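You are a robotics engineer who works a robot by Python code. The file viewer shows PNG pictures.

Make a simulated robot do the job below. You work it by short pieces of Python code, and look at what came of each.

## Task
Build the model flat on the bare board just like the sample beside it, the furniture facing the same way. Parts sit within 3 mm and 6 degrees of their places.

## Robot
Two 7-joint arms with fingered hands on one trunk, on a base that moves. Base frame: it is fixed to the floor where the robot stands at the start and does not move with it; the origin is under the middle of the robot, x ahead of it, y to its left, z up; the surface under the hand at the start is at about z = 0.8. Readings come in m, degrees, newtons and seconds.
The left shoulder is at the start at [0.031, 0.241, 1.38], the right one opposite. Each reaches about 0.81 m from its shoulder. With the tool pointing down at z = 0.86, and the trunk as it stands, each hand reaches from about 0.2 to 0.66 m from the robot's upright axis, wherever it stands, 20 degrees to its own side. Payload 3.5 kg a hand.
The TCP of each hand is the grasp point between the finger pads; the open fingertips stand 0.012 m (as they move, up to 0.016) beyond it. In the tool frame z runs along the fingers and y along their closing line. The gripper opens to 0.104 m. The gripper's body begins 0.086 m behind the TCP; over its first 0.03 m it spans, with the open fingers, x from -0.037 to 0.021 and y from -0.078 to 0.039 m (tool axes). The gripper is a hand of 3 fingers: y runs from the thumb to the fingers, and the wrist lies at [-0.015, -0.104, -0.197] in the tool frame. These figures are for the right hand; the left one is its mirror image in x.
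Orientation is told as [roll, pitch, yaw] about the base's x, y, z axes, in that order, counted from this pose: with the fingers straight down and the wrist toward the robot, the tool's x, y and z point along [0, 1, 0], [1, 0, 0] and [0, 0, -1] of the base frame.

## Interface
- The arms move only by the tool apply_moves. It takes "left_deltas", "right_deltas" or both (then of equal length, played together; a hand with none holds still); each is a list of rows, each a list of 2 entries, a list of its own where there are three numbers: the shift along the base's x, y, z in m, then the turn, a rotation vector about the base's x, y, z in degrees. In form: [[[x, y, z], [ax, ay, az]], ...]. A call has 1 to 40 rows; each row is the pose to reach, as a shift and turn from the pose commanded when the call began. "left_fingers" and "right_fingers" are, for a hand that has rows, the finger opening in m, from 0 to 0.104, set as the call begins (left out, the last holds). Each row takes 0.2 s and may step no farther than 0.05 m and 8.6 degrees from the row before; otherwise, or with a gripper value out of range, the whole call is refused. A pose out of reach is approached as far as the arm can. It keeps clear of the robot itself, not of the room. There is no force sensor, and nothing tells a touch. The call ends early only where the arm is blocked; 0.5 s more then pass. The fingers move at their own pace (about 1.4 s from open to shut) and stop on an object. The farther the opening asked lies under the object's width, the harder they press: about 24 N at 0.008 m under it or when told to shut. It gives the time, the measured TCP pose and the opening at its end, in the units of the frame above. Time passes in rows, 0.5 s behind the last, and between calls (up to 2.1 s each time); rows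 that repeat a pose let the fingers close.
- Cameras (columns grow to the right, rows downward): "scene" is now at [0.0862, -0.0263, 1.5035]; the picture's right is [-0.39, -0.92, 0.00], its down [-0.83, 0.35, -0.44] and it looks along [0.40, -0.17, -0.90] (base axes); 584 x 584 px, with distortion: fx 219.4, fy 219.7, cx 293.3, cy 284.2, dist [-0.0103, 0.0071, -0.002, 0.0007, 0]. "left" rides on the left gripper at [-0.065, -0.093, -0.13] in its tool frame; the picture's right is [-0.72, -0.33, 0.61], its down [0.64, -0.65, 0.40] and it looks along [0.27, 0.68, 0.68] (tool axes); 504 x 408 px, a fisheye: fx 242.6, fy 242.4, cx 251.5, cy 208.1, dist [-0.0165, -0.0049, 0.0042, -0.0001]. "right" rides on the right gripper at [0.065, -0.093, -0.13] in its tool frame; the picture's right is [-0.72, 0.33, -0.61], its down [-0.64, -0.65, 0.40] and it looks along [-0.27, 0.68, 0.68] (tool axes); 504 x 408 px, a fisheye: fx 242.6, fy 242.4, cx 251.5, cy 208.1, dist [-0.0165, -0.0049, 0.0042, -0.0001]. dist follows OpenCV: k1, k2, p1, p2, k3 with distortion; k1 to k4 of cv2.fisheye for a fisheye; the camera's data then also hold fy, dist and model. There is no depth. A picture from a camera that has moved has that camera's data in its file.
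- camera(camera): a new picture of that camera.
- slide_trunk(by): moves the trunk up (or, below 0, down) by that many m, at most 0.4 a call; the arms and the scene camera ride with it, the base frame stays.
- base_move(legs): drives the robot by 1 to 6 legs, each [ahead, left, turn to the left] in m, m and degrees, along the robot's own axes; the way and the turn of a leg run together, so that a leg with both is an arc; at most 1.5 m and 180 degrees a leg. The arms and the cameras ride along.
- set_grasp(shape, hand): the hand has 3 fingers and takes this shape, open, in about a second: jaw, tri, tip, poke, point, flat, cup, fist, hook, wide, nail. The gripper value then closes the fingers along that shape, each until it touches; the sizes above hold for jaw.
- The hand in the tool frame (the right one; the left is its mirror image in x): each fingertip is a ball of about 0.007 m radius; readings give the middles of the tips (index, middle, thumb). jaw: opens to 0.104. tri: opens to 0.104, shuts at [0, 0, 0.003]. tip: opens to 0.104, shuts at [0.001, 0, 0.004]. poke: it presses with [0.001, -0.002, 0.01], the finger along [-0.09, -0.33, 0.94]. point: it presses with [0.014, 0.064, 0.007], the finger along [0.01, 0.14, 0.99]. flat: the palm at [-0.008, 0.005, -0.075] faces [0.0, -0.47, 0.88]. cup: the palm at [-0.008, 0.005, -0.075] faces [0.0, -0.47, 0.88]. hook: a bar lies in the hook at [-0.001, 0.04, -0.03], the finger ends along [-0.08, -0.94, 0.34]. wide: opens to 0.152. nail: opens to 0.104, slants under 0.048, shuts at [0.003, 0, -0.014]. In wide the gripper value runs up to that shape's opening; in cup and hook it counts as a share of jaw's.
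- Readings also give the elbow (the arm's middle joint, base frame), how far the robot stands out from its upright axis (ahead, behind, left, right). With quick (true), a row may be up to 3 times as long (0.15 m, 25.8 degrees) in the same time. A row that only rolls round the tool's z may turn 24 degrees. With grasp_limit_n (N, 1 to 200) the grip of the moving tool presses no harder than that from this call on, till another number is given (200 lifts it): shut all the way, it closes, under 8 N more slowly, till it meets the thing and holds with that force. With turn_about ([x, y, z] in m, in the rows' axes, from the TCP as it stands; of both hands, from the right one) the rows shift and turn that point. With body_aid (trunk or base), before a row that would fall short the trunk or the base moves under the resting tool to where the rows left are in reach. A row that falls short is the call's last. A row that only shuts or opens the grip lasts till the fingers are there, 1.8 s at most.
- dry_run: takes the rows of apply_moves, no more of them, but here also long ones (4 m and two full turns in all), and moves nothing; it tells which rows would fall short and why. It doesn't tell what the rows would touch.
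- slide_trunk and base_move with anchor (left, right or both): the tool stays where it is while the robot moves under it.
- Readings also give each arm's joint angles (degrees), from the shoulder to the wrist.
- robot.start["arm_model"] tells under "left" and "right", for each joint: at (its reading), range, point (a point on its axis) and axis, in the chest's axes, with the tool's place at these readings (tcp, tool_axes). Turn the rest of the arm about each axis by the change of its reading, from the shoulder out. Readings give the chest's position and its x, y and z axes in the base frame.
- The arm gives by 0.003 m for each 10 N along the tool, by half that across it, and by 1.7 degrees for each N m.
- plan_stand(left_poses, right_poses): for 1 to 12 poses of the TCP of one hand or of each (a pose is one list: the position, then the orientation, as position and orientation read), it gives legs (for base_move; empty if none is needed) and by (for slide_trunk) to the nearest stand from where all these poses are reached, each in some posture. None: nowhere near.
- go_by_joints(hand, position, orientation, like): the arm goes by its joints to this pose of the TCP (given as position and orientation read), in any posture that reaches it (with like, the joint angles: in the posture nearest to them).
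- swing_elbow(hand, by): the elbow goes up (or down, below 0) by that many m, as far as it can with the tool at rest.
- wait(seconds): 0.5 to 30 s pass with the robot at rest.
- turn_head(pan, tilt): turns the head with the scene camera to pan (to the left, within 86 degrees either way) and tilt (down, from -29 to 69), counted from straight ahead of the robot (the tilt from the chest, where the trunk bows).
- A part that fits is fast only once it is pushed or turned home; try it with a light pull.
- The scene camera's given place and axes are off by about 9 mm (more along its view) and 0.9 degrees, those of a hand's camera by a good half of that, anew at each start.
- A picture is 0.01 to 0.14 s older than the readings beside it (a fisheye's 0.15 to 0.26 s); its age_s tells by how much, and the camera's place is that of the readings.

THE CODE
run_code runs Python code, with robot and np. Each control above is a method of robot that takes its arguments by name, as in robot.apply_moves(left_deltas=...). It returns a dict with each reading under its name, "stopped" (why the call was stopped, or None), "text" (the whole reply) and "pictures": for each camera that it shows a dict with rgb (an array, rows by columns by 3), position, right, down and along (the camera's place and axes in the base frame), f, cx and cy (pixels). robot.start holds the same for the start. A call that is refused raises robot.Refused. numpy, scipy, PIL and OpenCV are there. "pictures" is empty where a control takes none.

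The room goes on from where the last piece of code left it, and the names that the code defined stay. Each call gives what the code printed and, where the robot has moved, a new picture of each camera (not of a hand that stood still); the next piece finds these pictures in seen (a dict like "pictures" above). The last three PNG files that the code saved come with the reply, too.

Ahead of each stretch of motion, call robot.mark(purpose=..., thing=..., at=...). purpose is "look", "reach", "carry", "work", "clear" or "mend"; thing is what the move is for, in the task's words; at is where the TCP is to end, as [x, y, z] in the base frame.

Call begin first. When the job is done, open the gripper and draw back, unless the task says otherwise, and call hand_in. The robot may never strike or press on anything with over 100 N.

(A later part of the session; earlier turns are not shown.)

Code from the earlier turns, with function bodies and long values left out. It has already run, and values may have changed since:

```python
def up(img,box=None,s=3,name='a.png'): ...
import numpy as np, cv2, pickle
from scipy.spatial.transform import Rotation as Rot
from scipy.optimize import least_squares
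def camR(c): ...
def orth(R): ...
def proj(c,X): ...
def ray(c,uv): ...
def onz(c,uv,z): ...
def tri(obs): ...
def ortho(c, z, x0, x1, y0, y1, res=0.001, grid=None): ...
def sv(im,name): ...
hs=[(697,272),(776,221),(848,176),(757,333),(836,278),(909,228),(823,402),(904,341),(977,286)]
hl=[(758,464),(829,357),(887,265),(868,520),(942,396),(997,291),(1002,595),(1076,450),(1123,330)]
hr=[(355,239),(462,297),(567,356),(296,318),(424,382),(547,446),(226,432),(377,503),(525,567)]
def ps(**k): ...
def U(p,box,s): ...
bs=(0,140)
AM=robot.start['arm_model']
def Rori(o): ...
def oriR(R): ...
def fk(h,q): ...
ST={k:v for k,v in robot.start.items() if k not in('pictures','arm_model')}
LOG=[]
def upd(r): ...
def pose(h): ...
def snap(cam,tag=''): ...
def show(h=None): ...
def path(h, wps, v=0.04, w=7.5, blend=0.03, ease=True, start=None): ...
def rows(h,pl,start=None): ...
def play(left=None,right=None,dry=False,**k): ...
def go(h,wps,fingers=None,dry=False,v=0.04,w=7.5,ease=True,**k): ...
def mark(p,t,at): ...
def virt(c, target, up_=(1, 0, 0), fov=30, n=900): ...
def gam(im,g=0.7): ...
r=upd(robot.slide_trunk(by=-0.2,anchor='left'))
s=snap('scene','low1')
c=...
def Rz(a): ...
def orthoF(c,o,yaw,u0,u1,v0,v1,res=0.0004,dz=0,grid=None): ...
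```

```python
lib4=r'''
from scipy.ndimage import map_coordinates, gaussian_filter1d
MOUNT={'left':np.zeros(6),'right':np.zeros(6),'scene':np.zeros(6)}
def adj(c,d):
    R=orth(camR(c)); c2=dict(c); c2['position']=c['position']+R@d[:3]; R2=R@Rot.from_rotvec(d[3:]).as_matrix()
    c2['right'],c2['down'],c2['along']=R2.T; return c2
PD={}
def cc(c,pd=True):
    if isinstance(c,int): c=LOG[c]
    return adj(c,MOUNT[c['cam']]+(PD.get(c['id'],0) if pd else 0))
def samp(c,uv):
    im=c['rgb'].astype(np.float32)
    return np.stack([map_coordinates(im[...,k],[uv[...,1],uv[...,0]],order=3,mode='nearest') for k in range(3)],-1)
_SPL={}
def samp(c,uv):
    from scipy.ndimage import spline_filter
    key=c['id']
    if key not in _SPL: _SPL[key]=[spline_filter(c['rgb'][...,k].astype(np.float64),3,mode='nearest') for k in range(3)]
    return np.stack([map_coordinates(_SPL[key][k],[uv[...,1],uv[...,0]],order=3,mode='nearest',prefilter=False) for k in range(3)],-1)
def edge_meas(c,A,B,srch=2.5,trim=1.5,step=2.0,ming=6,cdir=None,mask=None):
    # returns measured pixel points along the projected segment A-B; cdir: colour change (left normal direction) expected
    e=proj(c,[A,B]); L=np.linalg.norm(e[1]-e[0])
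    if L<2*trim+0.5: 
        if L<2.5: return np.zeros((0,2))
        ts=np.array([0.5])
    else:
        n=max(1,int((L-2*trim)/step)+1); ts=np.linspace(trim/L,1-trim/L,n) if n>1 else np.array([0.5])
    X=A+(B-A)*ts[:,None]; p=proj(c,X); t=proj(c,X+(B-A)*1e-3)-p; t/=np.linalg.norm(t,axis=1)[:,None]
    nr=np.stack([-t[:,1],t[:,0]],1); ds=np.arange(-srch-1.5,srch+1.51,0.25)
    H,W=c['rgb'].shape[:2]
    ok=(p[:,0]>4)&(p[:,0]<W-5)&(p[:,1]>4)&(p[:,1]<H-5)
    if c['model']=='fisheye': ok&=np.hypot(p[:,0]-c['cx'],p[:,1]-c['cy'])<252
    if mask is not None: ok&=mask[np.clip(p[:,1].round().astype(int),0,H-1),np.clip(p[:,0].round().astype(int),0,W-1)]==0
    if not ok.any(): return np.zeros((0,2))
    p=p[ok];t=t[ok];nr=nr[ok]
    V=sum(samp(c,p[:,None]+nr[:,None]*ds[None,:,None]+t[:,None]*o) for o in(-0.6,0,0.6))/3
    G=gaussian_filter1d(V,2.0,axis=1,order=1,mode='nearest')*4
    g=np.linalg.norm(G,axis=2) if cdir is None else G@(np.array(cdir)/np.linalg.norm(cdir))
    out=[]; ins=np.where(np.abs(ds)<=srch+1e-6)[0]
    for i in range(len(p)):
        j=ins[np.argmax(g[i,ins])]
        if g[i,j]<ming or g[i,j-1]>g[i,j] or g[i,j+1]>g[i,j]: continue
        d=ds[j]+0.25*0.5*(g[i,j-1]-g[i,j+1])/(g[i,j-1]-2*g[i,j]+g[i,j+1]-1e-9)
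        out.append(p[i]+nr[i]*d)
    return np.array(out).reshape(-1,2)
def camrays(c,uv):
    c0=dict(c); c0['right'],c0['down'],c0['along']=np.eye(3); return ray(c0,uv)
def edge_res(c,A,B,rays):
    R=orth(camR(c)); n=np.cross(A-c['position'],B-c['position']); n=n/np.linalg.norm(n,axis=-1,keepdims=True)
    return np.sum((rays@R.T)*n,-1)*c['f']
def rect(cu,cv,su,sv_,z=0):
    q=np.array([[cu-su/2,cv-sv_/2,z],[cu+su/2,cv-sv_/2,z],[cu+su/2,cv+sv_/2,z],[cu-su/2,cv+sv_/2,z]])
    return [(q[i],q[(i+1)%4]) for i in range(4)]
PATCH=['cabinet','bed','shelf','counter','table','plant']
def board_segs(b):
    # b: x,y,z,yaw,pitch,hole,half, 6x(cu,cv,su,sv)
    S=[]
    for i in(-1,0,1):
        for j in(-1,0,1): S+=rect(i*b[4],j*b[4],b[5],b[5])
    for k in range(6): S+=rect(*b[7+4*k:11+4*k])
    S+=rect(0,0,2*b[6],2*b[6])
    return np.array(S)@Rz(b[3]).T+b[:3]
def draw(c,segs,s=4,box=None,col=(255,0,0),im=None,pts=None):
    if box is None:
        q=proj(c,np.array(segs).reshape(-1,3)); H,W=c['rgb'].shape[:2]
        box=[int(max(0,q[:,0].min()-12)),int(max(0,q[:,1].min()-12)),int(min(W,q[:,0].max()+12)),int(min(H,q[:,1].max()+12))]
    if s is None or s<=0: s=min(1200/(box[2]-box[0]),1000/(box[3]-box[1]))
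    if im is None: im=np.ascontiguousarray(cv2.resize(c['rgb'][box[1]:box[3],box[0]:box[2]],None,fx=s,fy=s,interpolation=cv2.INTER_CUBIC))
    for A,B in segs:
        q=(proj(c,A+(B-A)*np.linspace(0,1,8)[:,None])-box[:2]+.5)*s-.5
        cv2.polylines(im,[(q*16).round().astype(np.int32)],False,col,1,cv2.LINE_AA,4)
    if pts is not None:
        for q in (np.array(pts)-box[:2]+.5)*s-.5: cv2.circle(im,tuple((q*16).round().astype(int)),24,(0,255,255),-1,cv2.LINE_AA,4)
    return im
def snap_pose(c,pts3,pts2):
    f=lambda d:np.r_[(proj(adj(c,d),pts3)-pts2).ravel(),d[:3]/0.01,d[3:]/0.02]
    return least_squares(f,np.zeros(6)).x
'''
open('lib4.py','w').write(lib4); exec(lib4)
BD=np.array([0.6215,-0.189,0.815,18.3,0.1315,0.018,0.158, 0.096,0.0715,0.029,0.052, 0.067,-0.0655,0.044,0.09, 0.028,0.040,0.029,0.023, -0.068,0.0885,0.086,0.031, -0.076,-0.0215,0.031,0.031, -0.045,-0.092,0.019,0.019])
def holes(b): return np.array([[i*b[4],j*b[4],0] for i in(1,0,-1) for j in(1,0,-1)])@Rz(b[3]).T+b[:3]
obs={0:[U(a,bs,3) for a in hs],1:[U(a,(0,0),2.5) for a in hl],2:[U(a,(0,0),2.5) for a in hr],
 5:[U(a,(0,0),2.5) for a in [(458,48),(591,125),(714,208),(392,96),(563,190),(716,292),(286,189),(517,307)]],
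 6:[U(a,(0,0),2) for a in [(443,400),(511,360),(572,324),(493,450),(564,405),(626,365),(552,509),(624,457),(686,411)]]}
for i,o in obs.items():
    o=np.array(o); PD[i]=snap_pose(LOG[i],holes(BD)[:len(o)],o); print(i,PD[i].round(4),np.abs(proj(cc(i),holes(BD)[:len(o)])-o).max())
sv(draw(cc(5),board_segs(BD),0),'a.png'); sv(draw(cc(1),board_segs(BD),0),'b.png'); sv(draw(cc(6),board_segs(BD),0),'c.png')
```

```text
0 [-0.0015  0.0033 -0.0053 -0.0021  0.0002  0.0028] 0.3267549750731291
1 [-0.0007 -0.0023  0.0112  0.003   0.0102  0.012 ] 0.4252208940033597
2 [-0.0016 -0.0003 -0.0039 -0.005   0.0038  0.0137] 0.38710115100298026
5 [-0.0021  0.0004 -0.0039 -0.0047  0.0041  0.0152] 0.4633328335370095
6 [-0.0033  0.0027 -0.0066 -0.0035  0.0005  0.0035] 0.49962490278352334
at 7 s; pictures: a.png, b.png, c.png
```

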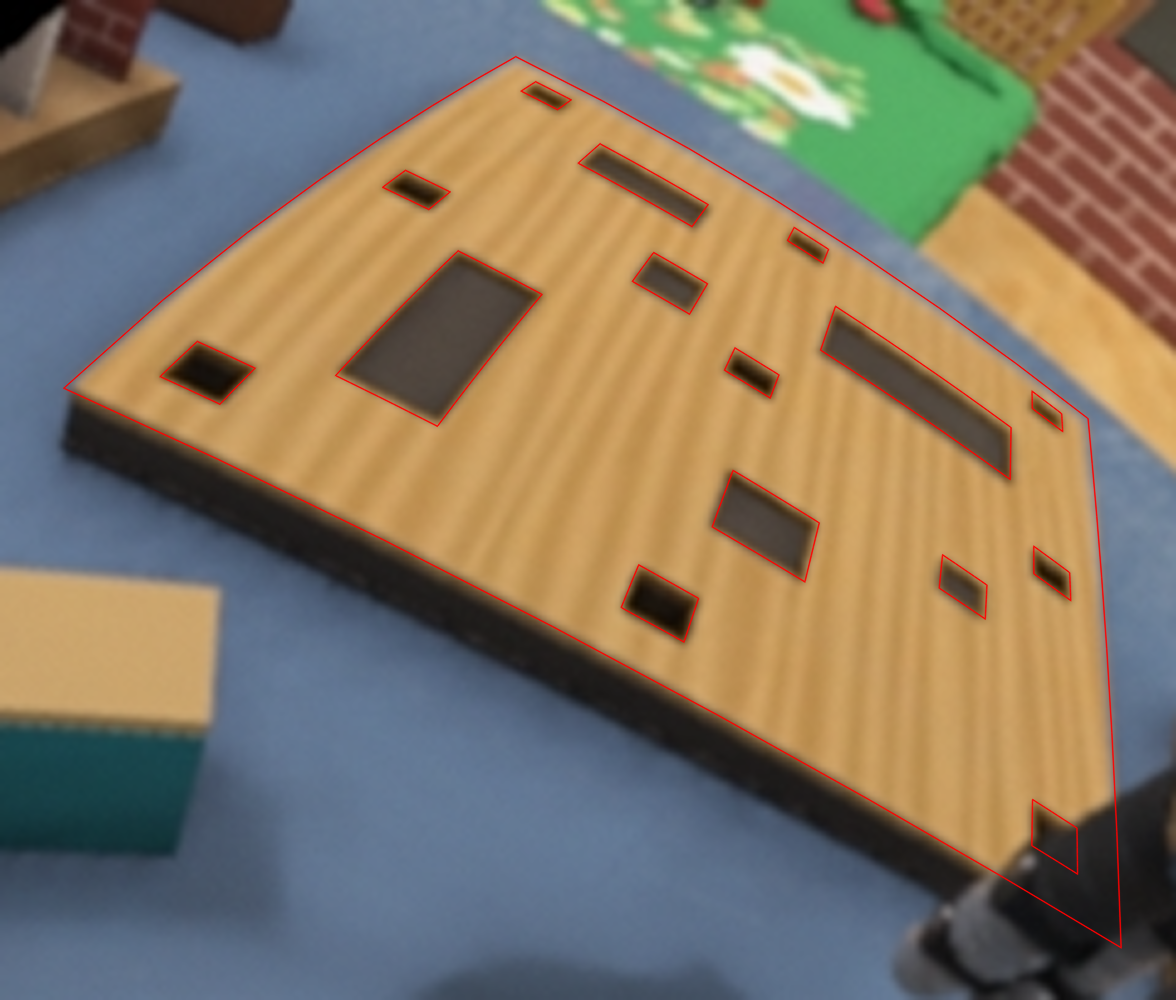

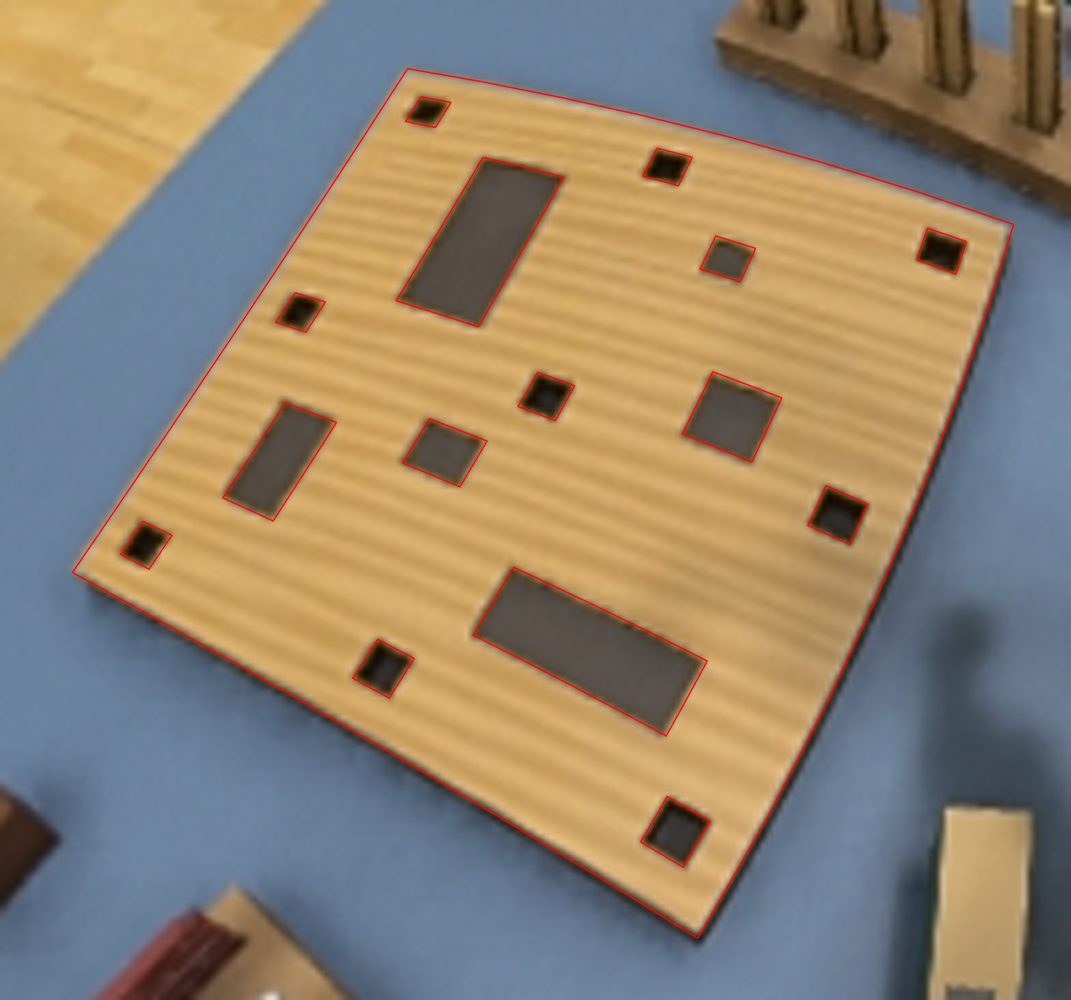

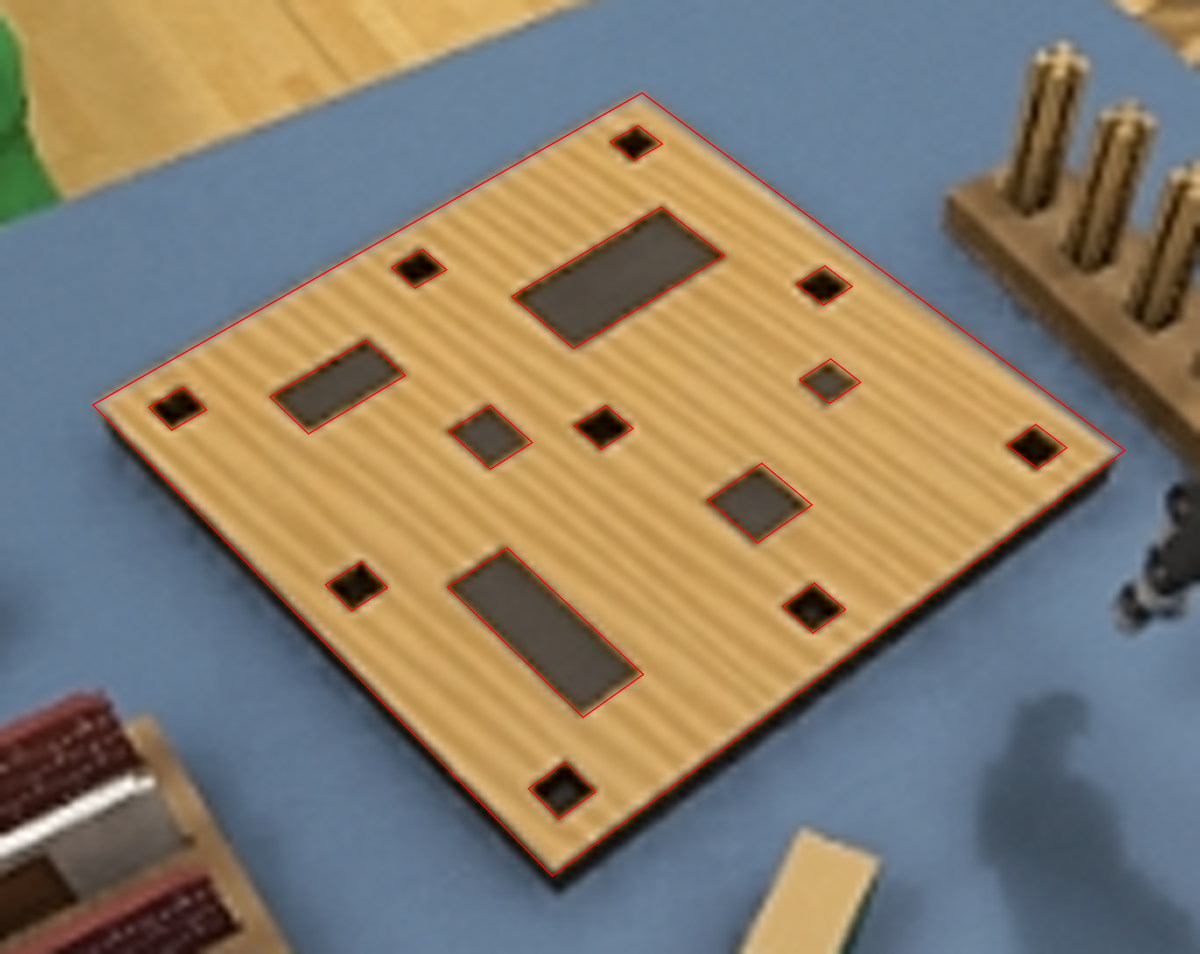

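```python
lib5=r'''
from scipy.sparse import lil_matrix
BOBS={}
def board_obs(i,srch=2.0,skip=()):
    c=cc(i); S=board_segs(BD); out=[]
    for k,(A,B) in enumerate(S):
        if k in skip or k//4 in skip: continue
        if k>=60: continue
        ctr=S[(k//4)*4:(k//4)*4+4,0].mean(0)
        q=proj(c,[A,B,(A+B)/2,ctr]); t=(q[1]-q[0]); 
        if np.linalg.norm(t)<1e-6: continue
        t/=np.linalg.norm(t); nr=np.array([-t[1],t[0]]); w=(q[3]-q[2])@nr
        if abs(w)<1.6: continue
        sg=-np.sign(w)
        m=edge_meas(c,A,B,srch=min(srch,max(1.2,abs(w))),cdir=sg*np.array([1,0.8,0.35]),ming=18)
        if len(m)==0: continue
        o=samp(c,m+sg*nr*2.5); n=samp(c,m-sg*nr*min(2.5,abs(w)))
        ok=(o[:,0]>o[:,1]+10)&(o[:,1]>o[:,2]+15)&(o[:,0]>90)&(n.max(1)<115)&(n.max(1)-n.min(1)<48)&(n[:,0]<0.65*o[:,0])
        for p in m[ok]: out.append([k,p[0],p[1]])
    out=np.array(out).reshape(-1,3)
    BOBS[i]=(out[:,0].astype(int),camrays(c,out[:,1:]) if len(out) else np.zeros((0,3)),out[:,1:])
    return len(out)
EXTRA=[]
BIAS={'left':0.,'right':0.,'scene':0.}
def bundle(ids=None,sp=0.0005,sr=0.0012,verbose=True):
    global BD
    ids=[i for i in (ids or sorted(BOBS)) if len(BOBS[i][0])>8]; cams=['left','right','scene']; nb=len(BD)
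    x0=np.r_[BD,np.concatenate([MOUNT[k] for k in cams]),[BIAS[k] for k in cams],np.zeros(6*len(ids))]
    def unpack(x): return x[:nb],{k:x[nb+6*j:nb+6*j+6] for j,k in enumerate(cams)},x[nb+18:nb+21],x[nb+21:].reshape(-1,6)
    def f(x):
        b,M,bi,D=unpack(x); S=board_segs(b); R=[]
        for j,i in enumerate(ids):
            c=adj(LOG[i],M[LOG[i]['cam']]+D[j]); k,ry,_=BOBS[i]
            e=(edge_res(c,S[k,0],S[k,1],ry)-bi[cams.index(LOG[i]['cam'])])/0.3
            R.append(np.sign(e)*np.sqrt(2*(np.sqrt(1+e*e)-1)))
            R.append(np.r_[D[j,:3]/sp,D[j,3:]/sr])
        for k in cams: R.append(np.r_[M[k][:3]/(0.004 if k!='scene' else 0.007),M[k][3:]/(0.007 if k!='scene' else 0.012)])
        R.append(bi/0.2); R.append([(b[6]-0.156)/0.001])
        return np.concatenate(R)
    n=len(f(x0)); sp_=lil_matrix((n,len(x0)),dtype=int); r=0
    for j,i in enumerate(ids):
        m=len(BOBS[i][0]); ci=cams.index(LOG[i]['cam'])
        sp_[r:r+m,:nb]=1; sp_[r:r+m,nb+6*ci:nb+6*ci+6]=1; sp_[r:r+m,nb+18+ci]=1; sp_[r:r+m+6,nb+21+6*j:nb+27+6*j]=1; r+=m+6
    sp_[r:,:nb+21]=1
    from scipy.optimize._numdiff import approx_derivative, group_columns
    sp_=sp_.tocsr(); gr=group_columns(sp_); x=x0.copy()
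    for it in range(12):
        J=approx_derivative(f,x,method='2-point',abs_step=1e-7,sparsity=(sp_,gr)); Hs=(J.T@J).toarray()
        dx=-np.linalg.solve(Hs+1e-6*np.eye(len(x)),J.T@f(x)); x+=dx
        if np.abs(dx).max()<2e-6: break
    sd=np.sqrt(np.diag(np.linalg.inv(Hs+1e-6*np.eye(len(x)))))
    b,M,bi,D=unpack(x); BD=b.copy()
    for j,k in enumerate(cams): MOUNT[k]=M[k].copy(); BIAS[k]=bi[j]
    S=board_segs(BD)
    for j,i in enumerate(ids):
        PD[i]=D[j].copy()
        if verbose:
            k,ry,_=BOBS[i]; e=edge_res(cc(i),S[k,0],S[k,1],ry)
            print(i,LOG[i]['cam'],LOG[i]['tag'],len(k),'rms %.2f'%np.sqrt(np.mean(e**2)),(D[j,:3]*1000).round(2),np.degrees(D[j,3:]).round(3))
    print('board',BD[:7].round(5),'sd',sd[:6].round(5),'bias',bi.round(2))
    for j,k in enumerate(cams): print(k,(MOUNT[k][:3]*1000).round(2),np.degrees(MOUNT[k][3:]).round(3),'sd',(sd[nb+6*j:nb+6*j+3]*1000).round(2),np.degrees(sd[nb+6*j+3:nb+6*j+6]).round(3))
'''
open('lib5.py','w').write(lib5); exec(lib5)
PD[4]=PD[0].copy()
for i in (0,1,2,5,6): print(i,board_obs(i))
bundle()
for i in (0,1,2,5,6): board_obs(i)
bundle()
print(dict(zip(PATCH,(BD[7:].reshape(6,4)*1000).round(1).tolist())))
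```

```text
0 120
1 262
2 231
5 234
6 171
0 scene start 120 rms 0.10 [ 0.04  0.02 -0.15] [0.012 0.009 0.011]
1 left start 262 rms 0.16 [ 0.   -0.02  0.13] [-0.008  0.018 -0.002]
2 right start 231 rms 0.32 [-0.23  0.05  0.05] [-0.031 -0.015 -0.015]
5 right low1 234 rms 0.34 [ 0.25  0.01 -0.12] [0.042 0.018 0.021]
6 scene low1 171 rms 0.09 [-0.03 -0.01  0.09] [-0.014 -0.008 -0.017]
board [ 6.185900e-01 -1.884200e-01  8.180300e-01  1.922685e+01  1.311100e-01
  1.851000e-02  1.560000e-01] sd [3.1300e-03 3.0900e-03 3.0100e-03 2.5746e-01 5.1000e-04 2.5000e-04] bias [-0.12 -0.31 -0.07]
left [ 0.3  -1.59  8.48] [-0.266  0.611 -0.074] sd [2.74 2.72 2.68] [0.185 0.147 0.194]
right [ 0.96  3.44 -4.64] [0.402 0.12  0.208] sd [2.69 2.71 2.71] [0.163 0.121 0.184]
scene [  0.78   2.3  -11.27] [-0.282  0.079 -0.634] sd [3.01 2.85 2.96] [0.115 0.151 0.239]
0 scene start 119 rms 0.10 [ 0.04  0.01 -0.14] [0.013 0.008 0.009]
1 left start 261 rms 0.15 [ 0.   -0.02  0.13] [-0.008  0.018 -0.002]
2 right start 234 rms 0.31 [-0.23  0.02  0.06] [-0.035 -0.016 -0.013]
5 right low1 243 rms 0.34 [ 0.24  0.03 -0.13] [0.046 0.019 0.019]
6 scene low1 165 rms 0.09 [-0.03  0.    0.08] [-0.016 -0.007 -0.015]
board [ 6.184800e-01 -1.884400e-01  8.180000e-01  1.922905e+01  1.311000e-01
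  1.851000e-02  1.560000e-01] sd [3.1300e-03 3.0900e-03 3.0100e-03 2.5744e-01 5.1000e-04 2.5000e-04] bias [-0.12 -0.31 -0.07]
left [ 0.29 -1.55  8.57] [-0.268  0.629 -0.073] sd [2.74 2.72 2.68] [0.185 0.148 0.194]
right [ 0.98  3.51 -4.61] [0.4   0.11  0.207] sd [2.69 2.71 2.71] [0.163 0.121 0.184]
scene [  0.79   2.26 -11.39] [-0.294  0.085 -0.637] sd [3.01 2.86 2.97] [0.116 0.151 0.239]
{'cabinet': [96.1, 70.5, 30.1, 54.0], 'bed': [65.8, -65.7, 46.0, 92.4], 'shelf': [28.5, 40.2, 30.0, 24.3], 'counter': [-66.4, 88.7, 86.6, 31.9], 'table': [-75.5, -20.1, 32.0, 32.0], 'plant': [-45.2, -91.0, 19.9, 19.6]}
at 7 s; pictures: none, as the robot has not moved
```

```python
def bw(u,v,z=0): return BD[:3]+Rz(BD[3])@np.array([u,v,z])
p=BD[4]
WT={'W1':(-p/2,p,-71),'W2':(p/2,p,-71),'W3':(p,p/2,19),'W4':(p,-p/2,19),'W5':(p/2,0,-71),'W6':(0,-p/2,19),'W7':(p/2,-p,-71)}
wl=[[*bw(u,v)[:2].round(3),0.87,0,0,y] for u,v,y in WT.values()]
print(wl)
print('walls left'); ps(left_poses=wl+[[0.28,0.06,0.85,0,0,10],[0.53,0.10,0.85,0,0,10],[0.28,0.06,0.95,0,0,10]])
wr=[w[:5]+[109 if w[5]<0 else 19] for w in wl]
print('walls right'); ps(right_poses=wr+[[0.28,0.06,0.85,0,0,10],[0.53,0.10,0.85,0,0,10]])
pl=[[*bw(i*p,j*p)[:2].round(3),0.88,0,0,19] for i,j in[(-1,1),(0,1),(1,1),(1,0),(1,-1),(0,0),(0,-1)]]
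print('posts right'); ps(right_poses=pl+[[0.42,-0.47,0.88,0,0,10],[0.68,-0.43,0.88,0,0,10]])
print('posts left'); ps(left_poses=pl+[[0.42,-0.47,0.88,0,0,10],[0.68,-0.43,0.88,0,0,10]])
print('table'); ps(left_poses=[[0.745,0.42,0.835,0,0,20]])
print('bed'); ps(left_poses=[[0.735,0.28,0.82,0,0,20]])
def probe(h,pos,ori):
    p0,R0=pose(h); r=robot.dry_run(**{h+'_deltas':rows(h,[(np.array(pos,float),Rori(ori))])}); return r['text'].split('\n')[0][:230]
for pos in ([0.28,0.06,0.85],[0.32,0.07,0.85],[0.36,0.07,0.85],[0.40,0.08,0.85],[0.28,0.2,0.85],[0.28,0.35,0.85],[0.25,0.45,0.85],[0.745,0.42,0.835],[0.735,0.28,0.82]):
    print(pos,probe('left',pos,[0,0,10]))
```

```text
[[np.float64(0.513), np.float64(-0.086), 0.87, 0, 0, -71], [np.float64(0.637), np.float64(-0.043), 0.87, 0, 0, -71], [np.float64(0.721), np.float64(-0.083), 0.87, 0, 0, 19], [np.float64(0.764), np.float64(-0.207), 0.87, 0, 0, 19], [np.float64(0.68), np.float64(-0.167), 0.87, 0, 0, -71], [np.float64(0.64), np.float64(-0.25), 0.87, 0, 0, 19], [np.float64(0.724), np.float64(-0.291), 0.87, 0, 0, -71]]
walls left
legs: [[0.075, -0.375, 0.0], [0.0, 0.0, -30.0]]
by: 0.0
walls right
legs: [[0.075, -0.3, 0.0], [0.0, 0.0, 60.0]]
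by: 0.0
posts right
legs: [[0.075, -0.225, 0.0], [0.0, 0.0, 60.0]]
by: 0.1
posts left
legs: [[0.075, -0.375, 0.0], [0.0, 0.0, -30.0]]
by: 0.1
table
legs: [[0.075, 0.0, 0.0], [0.0, 0.0, -15.0]]
by: 0.0
bed
legs: [[0.075, 0.0, 0.0], [0.0, 0.0, -15.0]]
by: 0.0
[0.28, 0.06, 0.85] left hand would fall short: row 1 (row 1: joint 4 at its end (1 is at the shoulder); short by 0.331 m and 0.0 degrees; the last pose is in reach with the trunk moved by 0.15 m; with body_aid the robot looks for a place from which 
[0.32, 0.07, 0.85] left hand would fall short: row 1 (row 1: joint 4 at its end (1 is at the shoulder); short by 0.291 m and 0.0 degrees; the last pose is in reach with the trunk moved by 0.05 m; with body_aid the robot looks for a place from which 
[0.36, 0.07, 0.85] left hand would fall short: row 1 (row 1: joint 4 at its end (1 is at the shoulder); short by 0.242 m and 0.0 degrees; another posture of the arm reaches the last pose; with body_aid the robot looks for a place from which the rows
[0.4, 0.08, 0.85] every row is in reach
[0.28, 0.2, 0.85] left hand would fall short: row 1 (row 1: joint 4 at its end (1 is at the shoulder); short by 0.216 m and 0.0 degrees; the last pose is in reach with the trunk moved by 0.1 m; with body_aid the robot looks for a place from which t
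[0.28, 0.35, 0.85] left hand would fall short: row 1 (row 1: joint 4 at its end (1 is at the shoulder); short by 0.083 m and 0.0 degrees; the last pose is in reach with the trunk moved by 0.05 m; with body_aid the robot looks for a place from which 
[0.25, 0.45, 0.85] every row is in reach
[0.745, 0.42, 0.835] left hand would fall short: row 1 (row 1: the arm is stretched; short by 0.04 m and 0.0 degrees; the last pose is in reach with the trunk moved by -0.15 m; with body_aid the robot looks for a place from which the rows are in reach
[0.735, 0.28, 0.82] every row is in reach
at 7 s; pictures: scene
```

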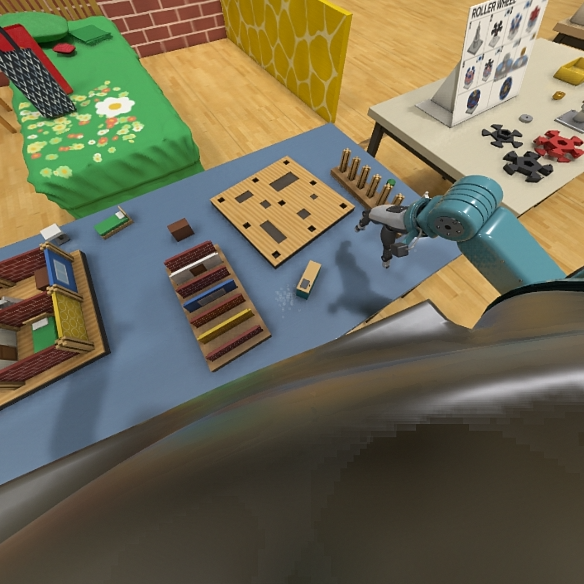

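```python
lib6=r'''
def _zero(h):
    m=AM[h]; R=np.eye(3); t=np.zeros(3); ax=[];pt=[]
    for i in range(7):
        p=np.array(m['point'][i]); a=np.array(m['axis'][i]); a=a/np.linalg.norm(a)
        pt.append(R@p+t); ax.append(R@a)
        Ri=Rot.from_rotvec(a*np.radians(-m['at'][i])).as_matrix(); t=R@(p-Ri@p)+t; R=R@Ri
    Rt=R@orth(np.array(m['tool_axes']).T); tcp=R@np.array(m['tcp'])+t
    ax=np.array(ax); pt=np.array(pt)
    q4=np.arange(2,144.01,0.25); Ws=Rot.from_rotvec(ax[3]*np.radians(q4)[:,None]).apply(pt[5]-pt[3])+pt[3]-pt[1]
    return dict(ax=ax,pt=pt,Rt=Rt,wo=Rt.T@(pt[5]-tcp),q4=q4,d=np.linalg.norm(Ws,axis=1),rng=np.array(m['range']))
Z={h:_zero(h) for h in('left','right')}
def rv(a,t): return Rot.from_rotvec(a*np.asarray(t)[...,None])
def ang(a,p,q):
    p=p-np.sum(p*a,-1,keepdims=True)*a; q=q-np.sum(q*a,-1,keepdims=True)*a
    return np.arctan2(np.sum(np.cross(p,q)*a,-1),np.sum(p*q,-1))
def dec3(R,a1,a2,a3,sg):
    v=R.apply(a3); c=np.cross(a1,a2); al=v@a1; be=a3@a2
    ga=sg*np.sqrt(np.maximum(0,1-al**2-be**2)); z=al[:,None]*a1+be*a2+ga[:,None]*c
    t2=ang(a2,np.tile(a3,(len(v),1)),z); t1=ang(a1,z,v)
    R3=(rv(a1,t1)*rv(a2,t2)).inv()*R; t3=ang(a3,np.tile(a2,(len(v),1)),R3.apply(a2))
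    return np.degrees(np.stack([t1,t2,t3],1))
TRK={0:(0.0102,1.3809,1.74),-0.2:(0.0539,1.1814,8.57)}
def chest_at(stand):
    x,y,hd,tr=stand; ks=sorted(TRK); v=[np.interp(tr,ks,[TRK[k][j] for k in ks]) for j in range(3)]
    return np.array([x,y,0])+Rz(hd)@np.array([v[0],0,v[1]]), Rz(hd)@Rot.from_euler('y',v[2],degrees=True).as_matrix()
def chest_now(): return np.array(ST['chest position']),orth(np.array(ST['chest axes']).T)
def ik(h,pos,R,ch):
    z=Z[h]; c0,C=ch; ax=z['ax'];pt=z['pt']
    if np.ndim(R)==1: R=Rori(R)
    Rc=C.T@R; W=C.T@(np.array(pos)+R@z['wo']-c0)-pt[1]; d=np.linalg.norm(W)
    k=np.argmax(z['d'])
    if d>z['d'][k] or d<z['d'][-1]: return d,None,None,None
    q4=np.interp(d,z['d'][k:][::-1],z['q4'][k:][::-1]); R4=rv(ax[3],np.radians(q4))
    W0=R4.apply(pt[5]-pt[3])+pt[3]-pt[1]; Ra=Rot.align_vectors([W],[W0])[0]
    Rs=rv(W/d,np.radians(np.arange(0,360,4.)))*Ra
    Rw=(Rs*R4).inv()*Rot.from_matrix(Rc@z['Rt'].T)
    E=(Rs.apply(pt[3]-pt[1])+pt[1])@C.T+c0
    Q=[];EE=[]
    for s1 in(1,-1):
        a=dec3(Rs,ax[0],ax[1],ax[2],s1)
        for s2 in(1,-1):
            b=dec3(Rw,ax[4],ax[5],ax[6],s2); Q.append(np.c_[a,np.full(len(a),q4),b]); EE.append(E)
    Q=np.concatenate(Q);EE=np.concatenate(EE)
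    mg=np.minimum(Q-z['rng'][:,0],z['rng'][:,1]-Q); mg[:,1]+=0; 
    return d,Q,mg.min(1),EE
def best(h,pos,R,ch,zmin=0.93,neg6=True):
    d,Q,m,E=ik(h,pos,R,ch)
    if Q is None: return -99,d,None,None
    c0,C=ch; El=(E-c0)@C; sg=1 if h=='left' else -1
    ok=(E[:,2]>zmin)&((sg*El[:,1]>0.2)|(El[:,0]>0.2))&(E[:,2]<c0[2]+0.15)
    if neg6: ok&=Q[:,5]<0
    if not ok.any(): return -98,d,None,None
    m=np.where(ok,m,-97); j=np.argmax(m); return m[j],d,Q[j],E[j]
'''
open('lib6.py','w').write(lib6); exec(lib6)
print(Z['left']['d'].max(),Z['left']['q4'][Z['left']['d'].argmax()],Z['left']['d'][-1])
for h in('left','right'):
    p_,R_=pose(h); d,Q,m,E=ik(h,p_,R_,chest_now())
    if Q is not None:
        j=np.argmin(np.abs(Q-ST[h+'_joint angles']).sum(1)); print(Q[j].round(1),ST[h+'_joint angles'],E[j].round(3))
for yaw in range(-120,200,20):
    m,d,q,E=best('left',[0.45,0.56,1.03],[0,0,yaw],chest_at((0,0,0,0))); print(yaw,round(m),round(d,3),None if q is None else (q.round(0),E.round(2)))
```

```text
0.5827369266961097 11.25 0.23492540660068514
[ 18.6  64.6  26.1  99.1  61.2 -90.7   5.5] [19.2, 64.6, 25.9, 98.9, 61.1, -90.9, 5.2] [0.12  0.519 1.067]
-120 -99 0.649 None
-100 -99 0.636 None
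-80 -99 0.614 None
-60 -99 0.585 None
-40 47 0.551 (array([ 41.,  64., -37.,  49., 108., -67., -74.]), array([0.14, 0.5 , 1.28]))
-20 64 0.516 (array([ 24.,  69., -25.,  67.,  99., -51., -44.]), array([0.1 , 0.52, 1.28]))
0 65 0.485 (array([  9.,  66.,  -7.,  79.,  72., -50., -10.]), array([0.07, 0.51, 1.26]))
20 57 0.461 (array([  6.,  60.,  -0.,  87.,  47., -57.,  21.]), array([0.07, 0.5 , 1.23]))
40 54 0.449 (array([ 14.,  68., -20.,  90.,  37., -61.,  57.]), array([0.08, 0.52, 1.27]))
60 51 0.453 (array([ 72.,  74., -94.,  89.,  44., -64.,  95.]), array([0.13, 0.52, 1.34]))
80 40 0.47 (array([  80.,   67., -103.,   84.,   50.,  -75.,  111.]), array([0.17, 0.51, 1.34]))
100 32 0.498 (array([  84.,   60., -109.,   74.,   60.,  -83.,  124.]), array([0.2 , 0.49, 1.35]))
120 27 0.532 (array([  86.,   51., -114.,   60.,   73.,  -88.,  134.]), array([0.24, 0.46, 1.35]))
140 31 0.567 (array([  80.,    8.,  105.,   38., -131.,  -78.,  103.]), array([0.32, 0.31, 1.31]))
160 -99 0.599 None
180 -99 0.625 None
at 7 s; pictures: none, as the robot has not moved
```

```python
PD[4]=PD[0].copy()
def tile(ims,n=None):
    h=max(i.shape[0] for i in ims); ims=[np.pad(i,((0,h-i.shape[0]),(0,4),(0,0))) for i in ims]
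    if n is None: return np.concatenate(ims,1)
    rows_=[np.concatenate(ims[k:k+n],1) for k in range(0,len(ims),n)]; w=max(r.shape[1] for r in rows_)
    return np.concatenate([np.pad(r,((0,4),(0,w-r.shape[1]),(0,0))) for r in rows_],0)
def look(i,t,size=0.12,n=420,up_=(0,0,1),g=0.75):
    c=cc(i); d=np.linalg.norm(np.array(t)-c['position']); v=virt(c,t,up_,np.degrees(2*np.arctan(size/2/d)),n); im=np.ascontiguousarray(gam(v['rgb'],g)); cv2.putText(im,str(i),(4,16),0,0.5,(255,255,0),1); v['rgb']=im; return v
sv(tile([look(i,[0.64,0.115,0.82])['rgb'] for i in(1,2,3,6)]+[look(i,[0.44,-0.56,0.82])['rgb'] for i in(2,5)],3),'a.png')
sv(tile([look(i,[0.56,0.49,0.84])['rgb'] for i in(0,1,3,4,6,7)],3),'b.png')
sv(ortho(cc(6),0.803,0.1,1.0,-0.7,0.55,0.001,0.05),'c.png')
```

```text
at 7 s; pictures: a.png, b.png, c.png
```

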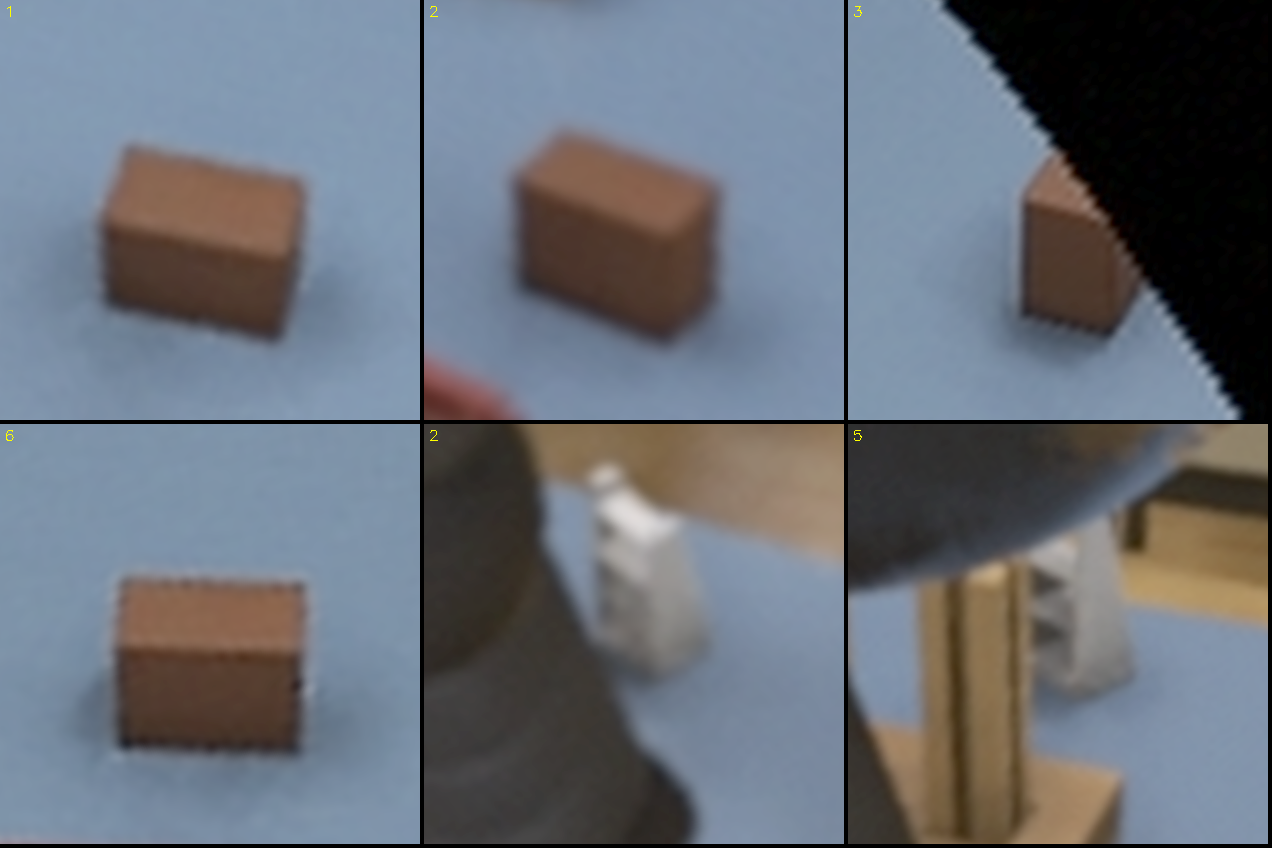

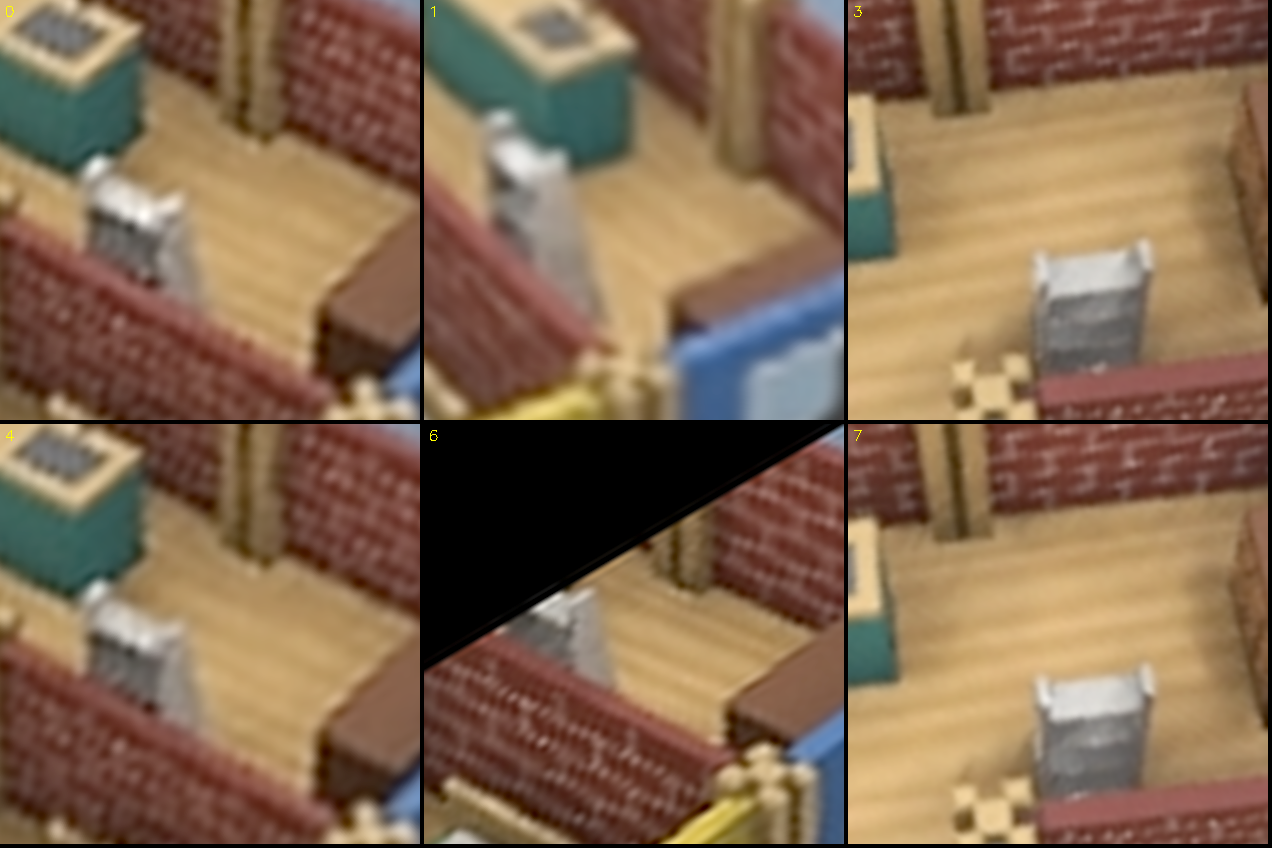

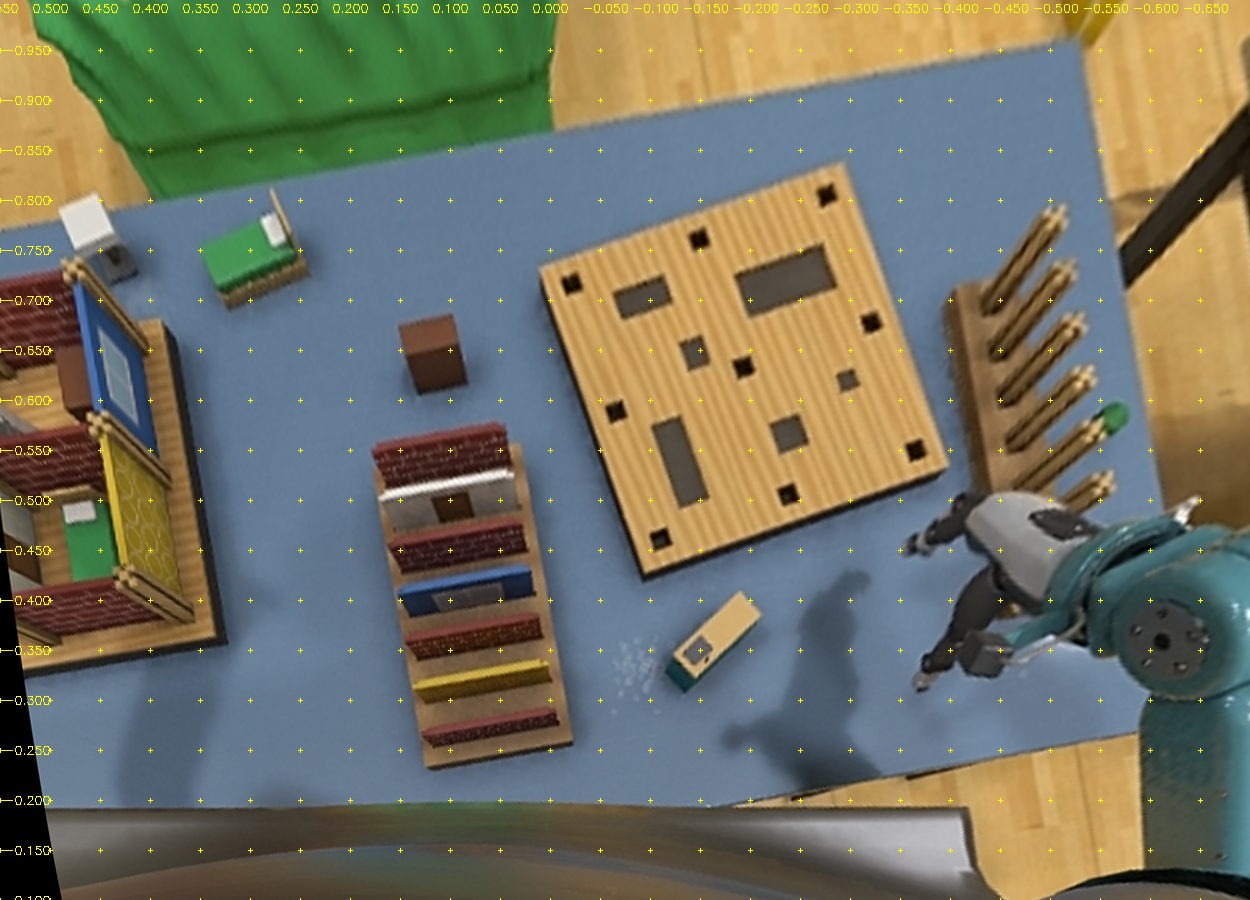

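```python
import time
def pc(name): k=PATCH.index(name); return bw(BD[7+4*k],BD[8+4*k])
def wrap(a): return (a+180)%360-180
def okp(h,pos,yaw,ch):
    m,d,q,E=best(h,pos,[0,0,yaw],ch); return min(m,(0.578-d)*1000 ) if m>-90 else m
jobs={'table':([0.738,0.432,0.84],[25,115,-65],pc('table'),None),
 'bed':([0.726,0.287,0.815],[24,114,-66,-156],pc('bed'),109.2+66),
 'cabinet':([0.626,0.112,0.83],[10,100,-80,-170],pc('cabinet'),199.2-10),
 'counter':([0.352,-0.158,0.83],[40,130,-50,-140],pc('counter'),19.2-130)}
stands=[]
for y in np.arange(-0.4,0.21,0.1):
    for hd in(-60,-45,-30,-15,0,15,30,45,60):
        stands.append((round(0.01-y*0.162,3),round(y,2),hd,-0.2))
t0=time.time()
for name,(p0,yaws,p1,dy) in jobs.items():
    res=[]
    for h in('left','right'):
        if name in('table','bed') and h=='right': continue
        for s in stands:
            ch=chest_at(s)
            for y0 in yaws:
                a=okp(h,p0,y0,ch)
                if a<3: continue
                for y1 in ([wrap(y0+dy)] if dy is not None else [19,109,-71]):
                    b=okp(h,p1+[0,0,0.03],y1,ch)
                    if b>3: res.append((round(min(a,b)),h,s[1:3],y0,round(y1)))
    res.sort(key=lambda r:-r[0]); print(name,len(res)); print(*[(r[0],r[1],float(r[2][0]),r[2][1],r[3],r[4]) for r in res[:25]])
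print(time.time()-t0)
```

```text
table 26
(52, 'left', -0.0, -30, 25, -71) (48, 'left', 0.1, -45, 25, -71) (47, 'left', 0.2, -60, 25, -71) (45, 'left', 0.1, -60, 25, -71) (43, 'left', -0.0, -45, 25, -71) (29, 'left', -0.0, -60, 25, -71) (29, 'left', 0.1, -45, 25, 19) (27, 'left', 0.1, -60, 25, 19) (26, 'left', -0.0, -45, 25, 19) (26, 'left', -0.0, -30, 25, 19) (26, 'left', 0.1, -30, 25, -71) (25, 'left', -0.0, -15, 25, -71) (22, 'left', -0.0, -60, 25, 19) (20, 'left', -0.1, -30, 25, 19) (20, 'left', -0.1, -30, 25, -71) (14, 'left', -0.1, -45, 25, 19) (14, 'left', -0.1, -45, 25, -71) (10, 'left', -0.0, -60, 25, 109) (10, 'left', 0.2, -60, 115, -71) (8, 'left', -0.1, -45, 25, 109) (5, 'left', 0.2, -60, 25, 19) (5, 'left', 0.2, -60, 115, 19) (5, 'left', 0.2, -45, 25, -71) (5, 'left', 0.2, -45, -65, -71) (3, 'left', 0.1, -60, 115, 19)
bed 7
(36, 'left', -0.0, -60, 114, -71) (36, 'left', 0.1, -60, 114, -71) (26, 'left', -0.2, -60, 24, -161) (26, 'left', -0.0, -45, 114, -71) (19, 'left', -0.1, -45, 114, -71) (18, 'left', -0.1, -60, 114, -71) (6, 'left', -0.2, -45, 24, -161)
cabinet 96
(46, 'right', 0.2, 45, 100, -71) (41, 'left', -0.4, -30, 100, -71) (40, 'right', 0.1, 60, 100, -71) (37, 'left', -0.3, -45, 100, -71) (36, 'left', -0.1, -60, 100, -71) (34, 'left', -0.2, -60, 100, -71) (33, 'left', -0.2, -45, 100, -71) (33, 'right', 0.2, 30, 100, -71) (32, 'left', -0.4, -15, 100, -71) (32, 'right', 0.2, 60, 100, -71) (31, 'left', -0.4, -45, 100, -71) (30, 'left', -0.3, -30, 100, -71) (29, 'left', -0.3, -60, 100, -71) (29, 'left', -0.0, -60, 100, -71) (29, 'left', 0.1, -60, -170, 19) (29, 'right', -0.0, 60, 100, -71) (27, 'left', -0.3, -15, 100, -71) (27, 'left', -0.2, -60, 10, -161) (27, 'left', -0.0, -60, -80, 109) (27, 'right', 0.1, 30, 100, -71) (26, 'left', -0.0, -60, -170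, 19) (26, 'left', -0.0, -45, -170, 19) (26, 'left', 0.2, -60, -170, 19) (26, 'right', 0.1, 45, 100, -71) (25, 'left', -0.3, -45, -80, 109)
counter 159
(43, 'right', -0.0, -15, 130, 19) (41, 'right', 0.1, -15, 130, 19) (37, 'right', 0.1, 0, 130, 19) (35, 'right', -0.2, 30, -140, 109) (35, 'right', 0.2, 0, 130, 19) (35, 'right', 0.2, 15, 130, 19) (34, 'right', -0.3, 45, -140, 109) (34, 'right', -0.1, 0, 130, 19) (34, 'right', -0.0, 0, 130, 19) (33, 'right', 0.2, -15, 130, 19) (32, 'right', -0.4, 45, -140, 109) (32, 'right', -0.4, 60, -140, 109) (32, 'right', 0.2, 45, 130, 19) (32, 'right', 0.2, 60, 130, 19) (31, 'right', -0.4, 30, 130, 19) (31, 'right', -0.3, 15, 130, 19) (31, 'right', -0.2, 0, 130, 19) (31, 'right', 0.2, -15, 40, -71) (30, 'right', -0.3, 30, -140, 109) (30, 'right', -0.1, 15, -140, 109) (30, 'right', 0.1, -30, 130, 19) (30, 'right', 0.2, 30, 130, 19) (28, 'right', -0.1, -15, 130, 19) (27, 'right', -0.4, 45, 130, 19) (27, 'right', -0.2, 15, -140, 109)
2.4212257862091064
at 7 s; pictures: none, as the robot has not moved
```

```python
lib7=r'''
_E=[(a,b) for a in range(8) for b in range(a+1,8) if bin(a^b).count('1')==1]
_SG=np.array([[(k>>j&1) for j in range(3)] for k in range(8)])
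def box_segs(boxes):
    S=[]
    for lo,hi in boxes:
        V=np.where(_SG,np.array(hi),np.array(lo)); S+=[(V[a],V[b]) for a,b in _E]
    return np.array(S)
def occl(o,X,boxes,eps=2e-4):
    hid=np.zeros(len(X),bool); D=X-o
    for lo,hi in boxes:
        with np.errstate(divide='ignore',invalid='ignore'):
            t1=(np.array(lo)+eps-o)/D; t2=(np.array(hi)-eps-o)/D
        a=np.minimum(t1,t2).max(1); b=np.maximum(t1,t2).min(1); hid|=(a<b)&(a<1)&(b>0)
    return hid
def vis_parts(c,model,x,sel=None):
    R,t,boxes=model(x); S=box_segs(boxes); o=R.T@(c['position']-t); out=[]; ts=np.linspace(0.02,0.98,25)
    for k,(A,B) in enumerate(S):
        if sel is not None and not sel(k,A,B): continue
        v=~occl(o,A+(B-A)*ts[:,None],boxes); j=0
        while j<25:
            if v[j]:
                e=j
                while e+1<25 and v[e+1]: e+=1
                if e-j>=2: out.append((k,0 if j==0 else ts[j],1 if e==24 else ts[e]))
                j=e
            j+=1
    return out
def wsegs(model,x):
    R,t,b=model(x); return box_segs(b)@R.T+t
def vsegs(c,model,x,sel=None):
    S=wsegs(model,x); return [(S[k,0]+(S[k,1]-S[k,0])*a,S[k,0]+(S[k,1]-S[k,0])*b) for k,a,b in vis_parts(c,model,x,sel)]
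MASK={}
def fit(model,x0,sd,ids,sel=None,srch=(3,2,1.5,1.2),ming=7,cams=None,step=1.5,trim=1.8,quiet=False,xp=None):
    x=np.array(x0,float); x0=x.copy() if xp is None else np.array(xp,float); sd=np.array(sd,float); cs=cams or [cc(i) for i in ids]
    for s in srch:
        S=wsegs(model,x); ob=[]
        for c in cs:
            ks=[];uv=[]
            for k,a,b in vis_parts(c,model,x,sel):
                d=S[k,1]-S[k,0]; m=edge_meas(c,S[k,0]+d*a,S[k,0]+d*b,srch=s,ming=ming,mask=MASK.get(c['id']),step=step,trim=trim); ks+=[k]*len(m); uv+=list(m)
            if ks: ob.append((c,np.array(ks),camrays(c,np.array(uv)),np.array(uv)))
        def res(x):
            S=wsegs(model,x); return [edge_res(c,S[k,0],S[k,1],ry) for c,k,ry,_ in ob]
        def f(y):
            e=np.concatenate(res(x0+y*sd))/0.4; return np.r_[np.sign(e)*np.sqrt(np.log1p(e*e))*1.0,y]
        r=least_squares(f,(x-x0)/sd); x=x0+r.x*sd
    cov=np.sqrt(np.diag(np.linalg.inv(r.jac.T@r.jac)))*sd
    global LASTOB; LASTOB={c['id']:uv for c,_,_,uv in ob}
    if not quiet: print('fit',x.round(4),'\n sd',cov.round(4),[(o[0]['id'],len(e),round(float(np.median(np.abs(e))),2)) for o,e in zip(ob,res(x))])
    return x
def overlay(model,x,ids,sel=None,n=520,size=None,cams=None,extra=None,g=0.75,pts=True,ctr=None):
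    ims=[]; S=wsegs(model,x).reshape(-1,3); ctr=(S.max(0)+S.min(0))/2 if ctr is None else np.array(ctr); size=size or 1.25*np.linalg.norm(S.max(0)-S.min(0))
    for c in (cams or [cc(i) for i in ids]):
        d=np.linalg.norm(ctr-c['position']); v=virt(c,ctr,(0.01,0,1),np.degrees(2*np.arctan(size/2/d)),n); v['rgb']=gam(v['rgb'],g)
        im=draw(v,vsegs(c,model,x,sel),1,[0,0,n,n])
        if extra is not None: im=draw(v,extra,1,[0,0,n,n],col=(0,255,0),im=im)
        if pts and c['id'] in globals().get('LASTOB',{}):
            for q in proj(v,c['position']+ray(c,LASTOB[c['id']])*d): cv2.circle(im,tuple(q.round().astype(int)),1,(0,255,255),-1)
        cv2.putText(im,str(c['id']),(4,16),0,0.5,(255,255,0),1); ims.append(im)
    return ims
def fit_pts(model,x0,sd,obs):
    # obs: (cam, corner index, uv)
    x0=np.array(x0,float); sd=np.array(sd,float)
    def f(y):
        R,t,b=model(x0+y*sd); V=np.concatenate([np.where(_SG,np.array(hi),np.array(lo)) for lo,hi in b])@R.T+t
        return np.r_[np.concatenate([(proj(c,V[k])[0]-uv)/0.5 for c,k,uv in obs]),y]
    return x0+least_squares(f,np.zeros(len(x0))).x*sd
'''
open('lib7.py','w').write(lib7); exec(lib7)
def m_counter(x): # x,y,z0,yaw,L,W,H
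    return Rz(x[3]),np.array(x[:3]),[([-x[4]/2,-x[5]/2,0],[x[4]/2,x[5]/2,x[6]])]
c5=cc(5)
o=[(c5,k,U(p,(0,0),2.5)) for k,p in[(5,(71,286)),(7,(51,357)),(6,(288,367)),(4,(292,300)),(3,(67,429)),(2,(270,434))]]
o+=[(cc(1),k,U(p,(0,0),2.5)) for k,p in[(5,(1114,706)),(7,(1152,716)),(6,(1164,587)),(4,(1126,585))]]
xc=fit_pts(m_counter,[0.352,-0.158,0.803,130,0.085,0.03,0.036],[.01,.01,.005,10,.01,.01,.01],o); print(xc.round(4))
xc=fit(m_counter,xc,[.01,.01,.005,10,.01,.01,.01],[1,2,5,6],srch=(1.5,1.2))
sv(tile(overlay(m_counter,xc,[1,2,5,6]),2),'a.png')
```

```text
[ 3.482000e-01 -1.572000e-01  7.992000e-01  1.338145e+02  8.350000e-02
  2.920000e-02  4.270000e-02]
fit [ 3.484000e-01 -1.562000e-01  7.970000e-01  1.335287e+02  8.480000e-02
  3.060000e-02  4.400000e-02] 
 sd [0.0001 0.0001 0.0002 0.0741 0.0001 0.0001 0.0001] [(1, 96, 0.16), (2, 106, 0.17), (5, 242, 0.05), (6, 74, 0.08)]
at 7 s; pictures: a.png
```

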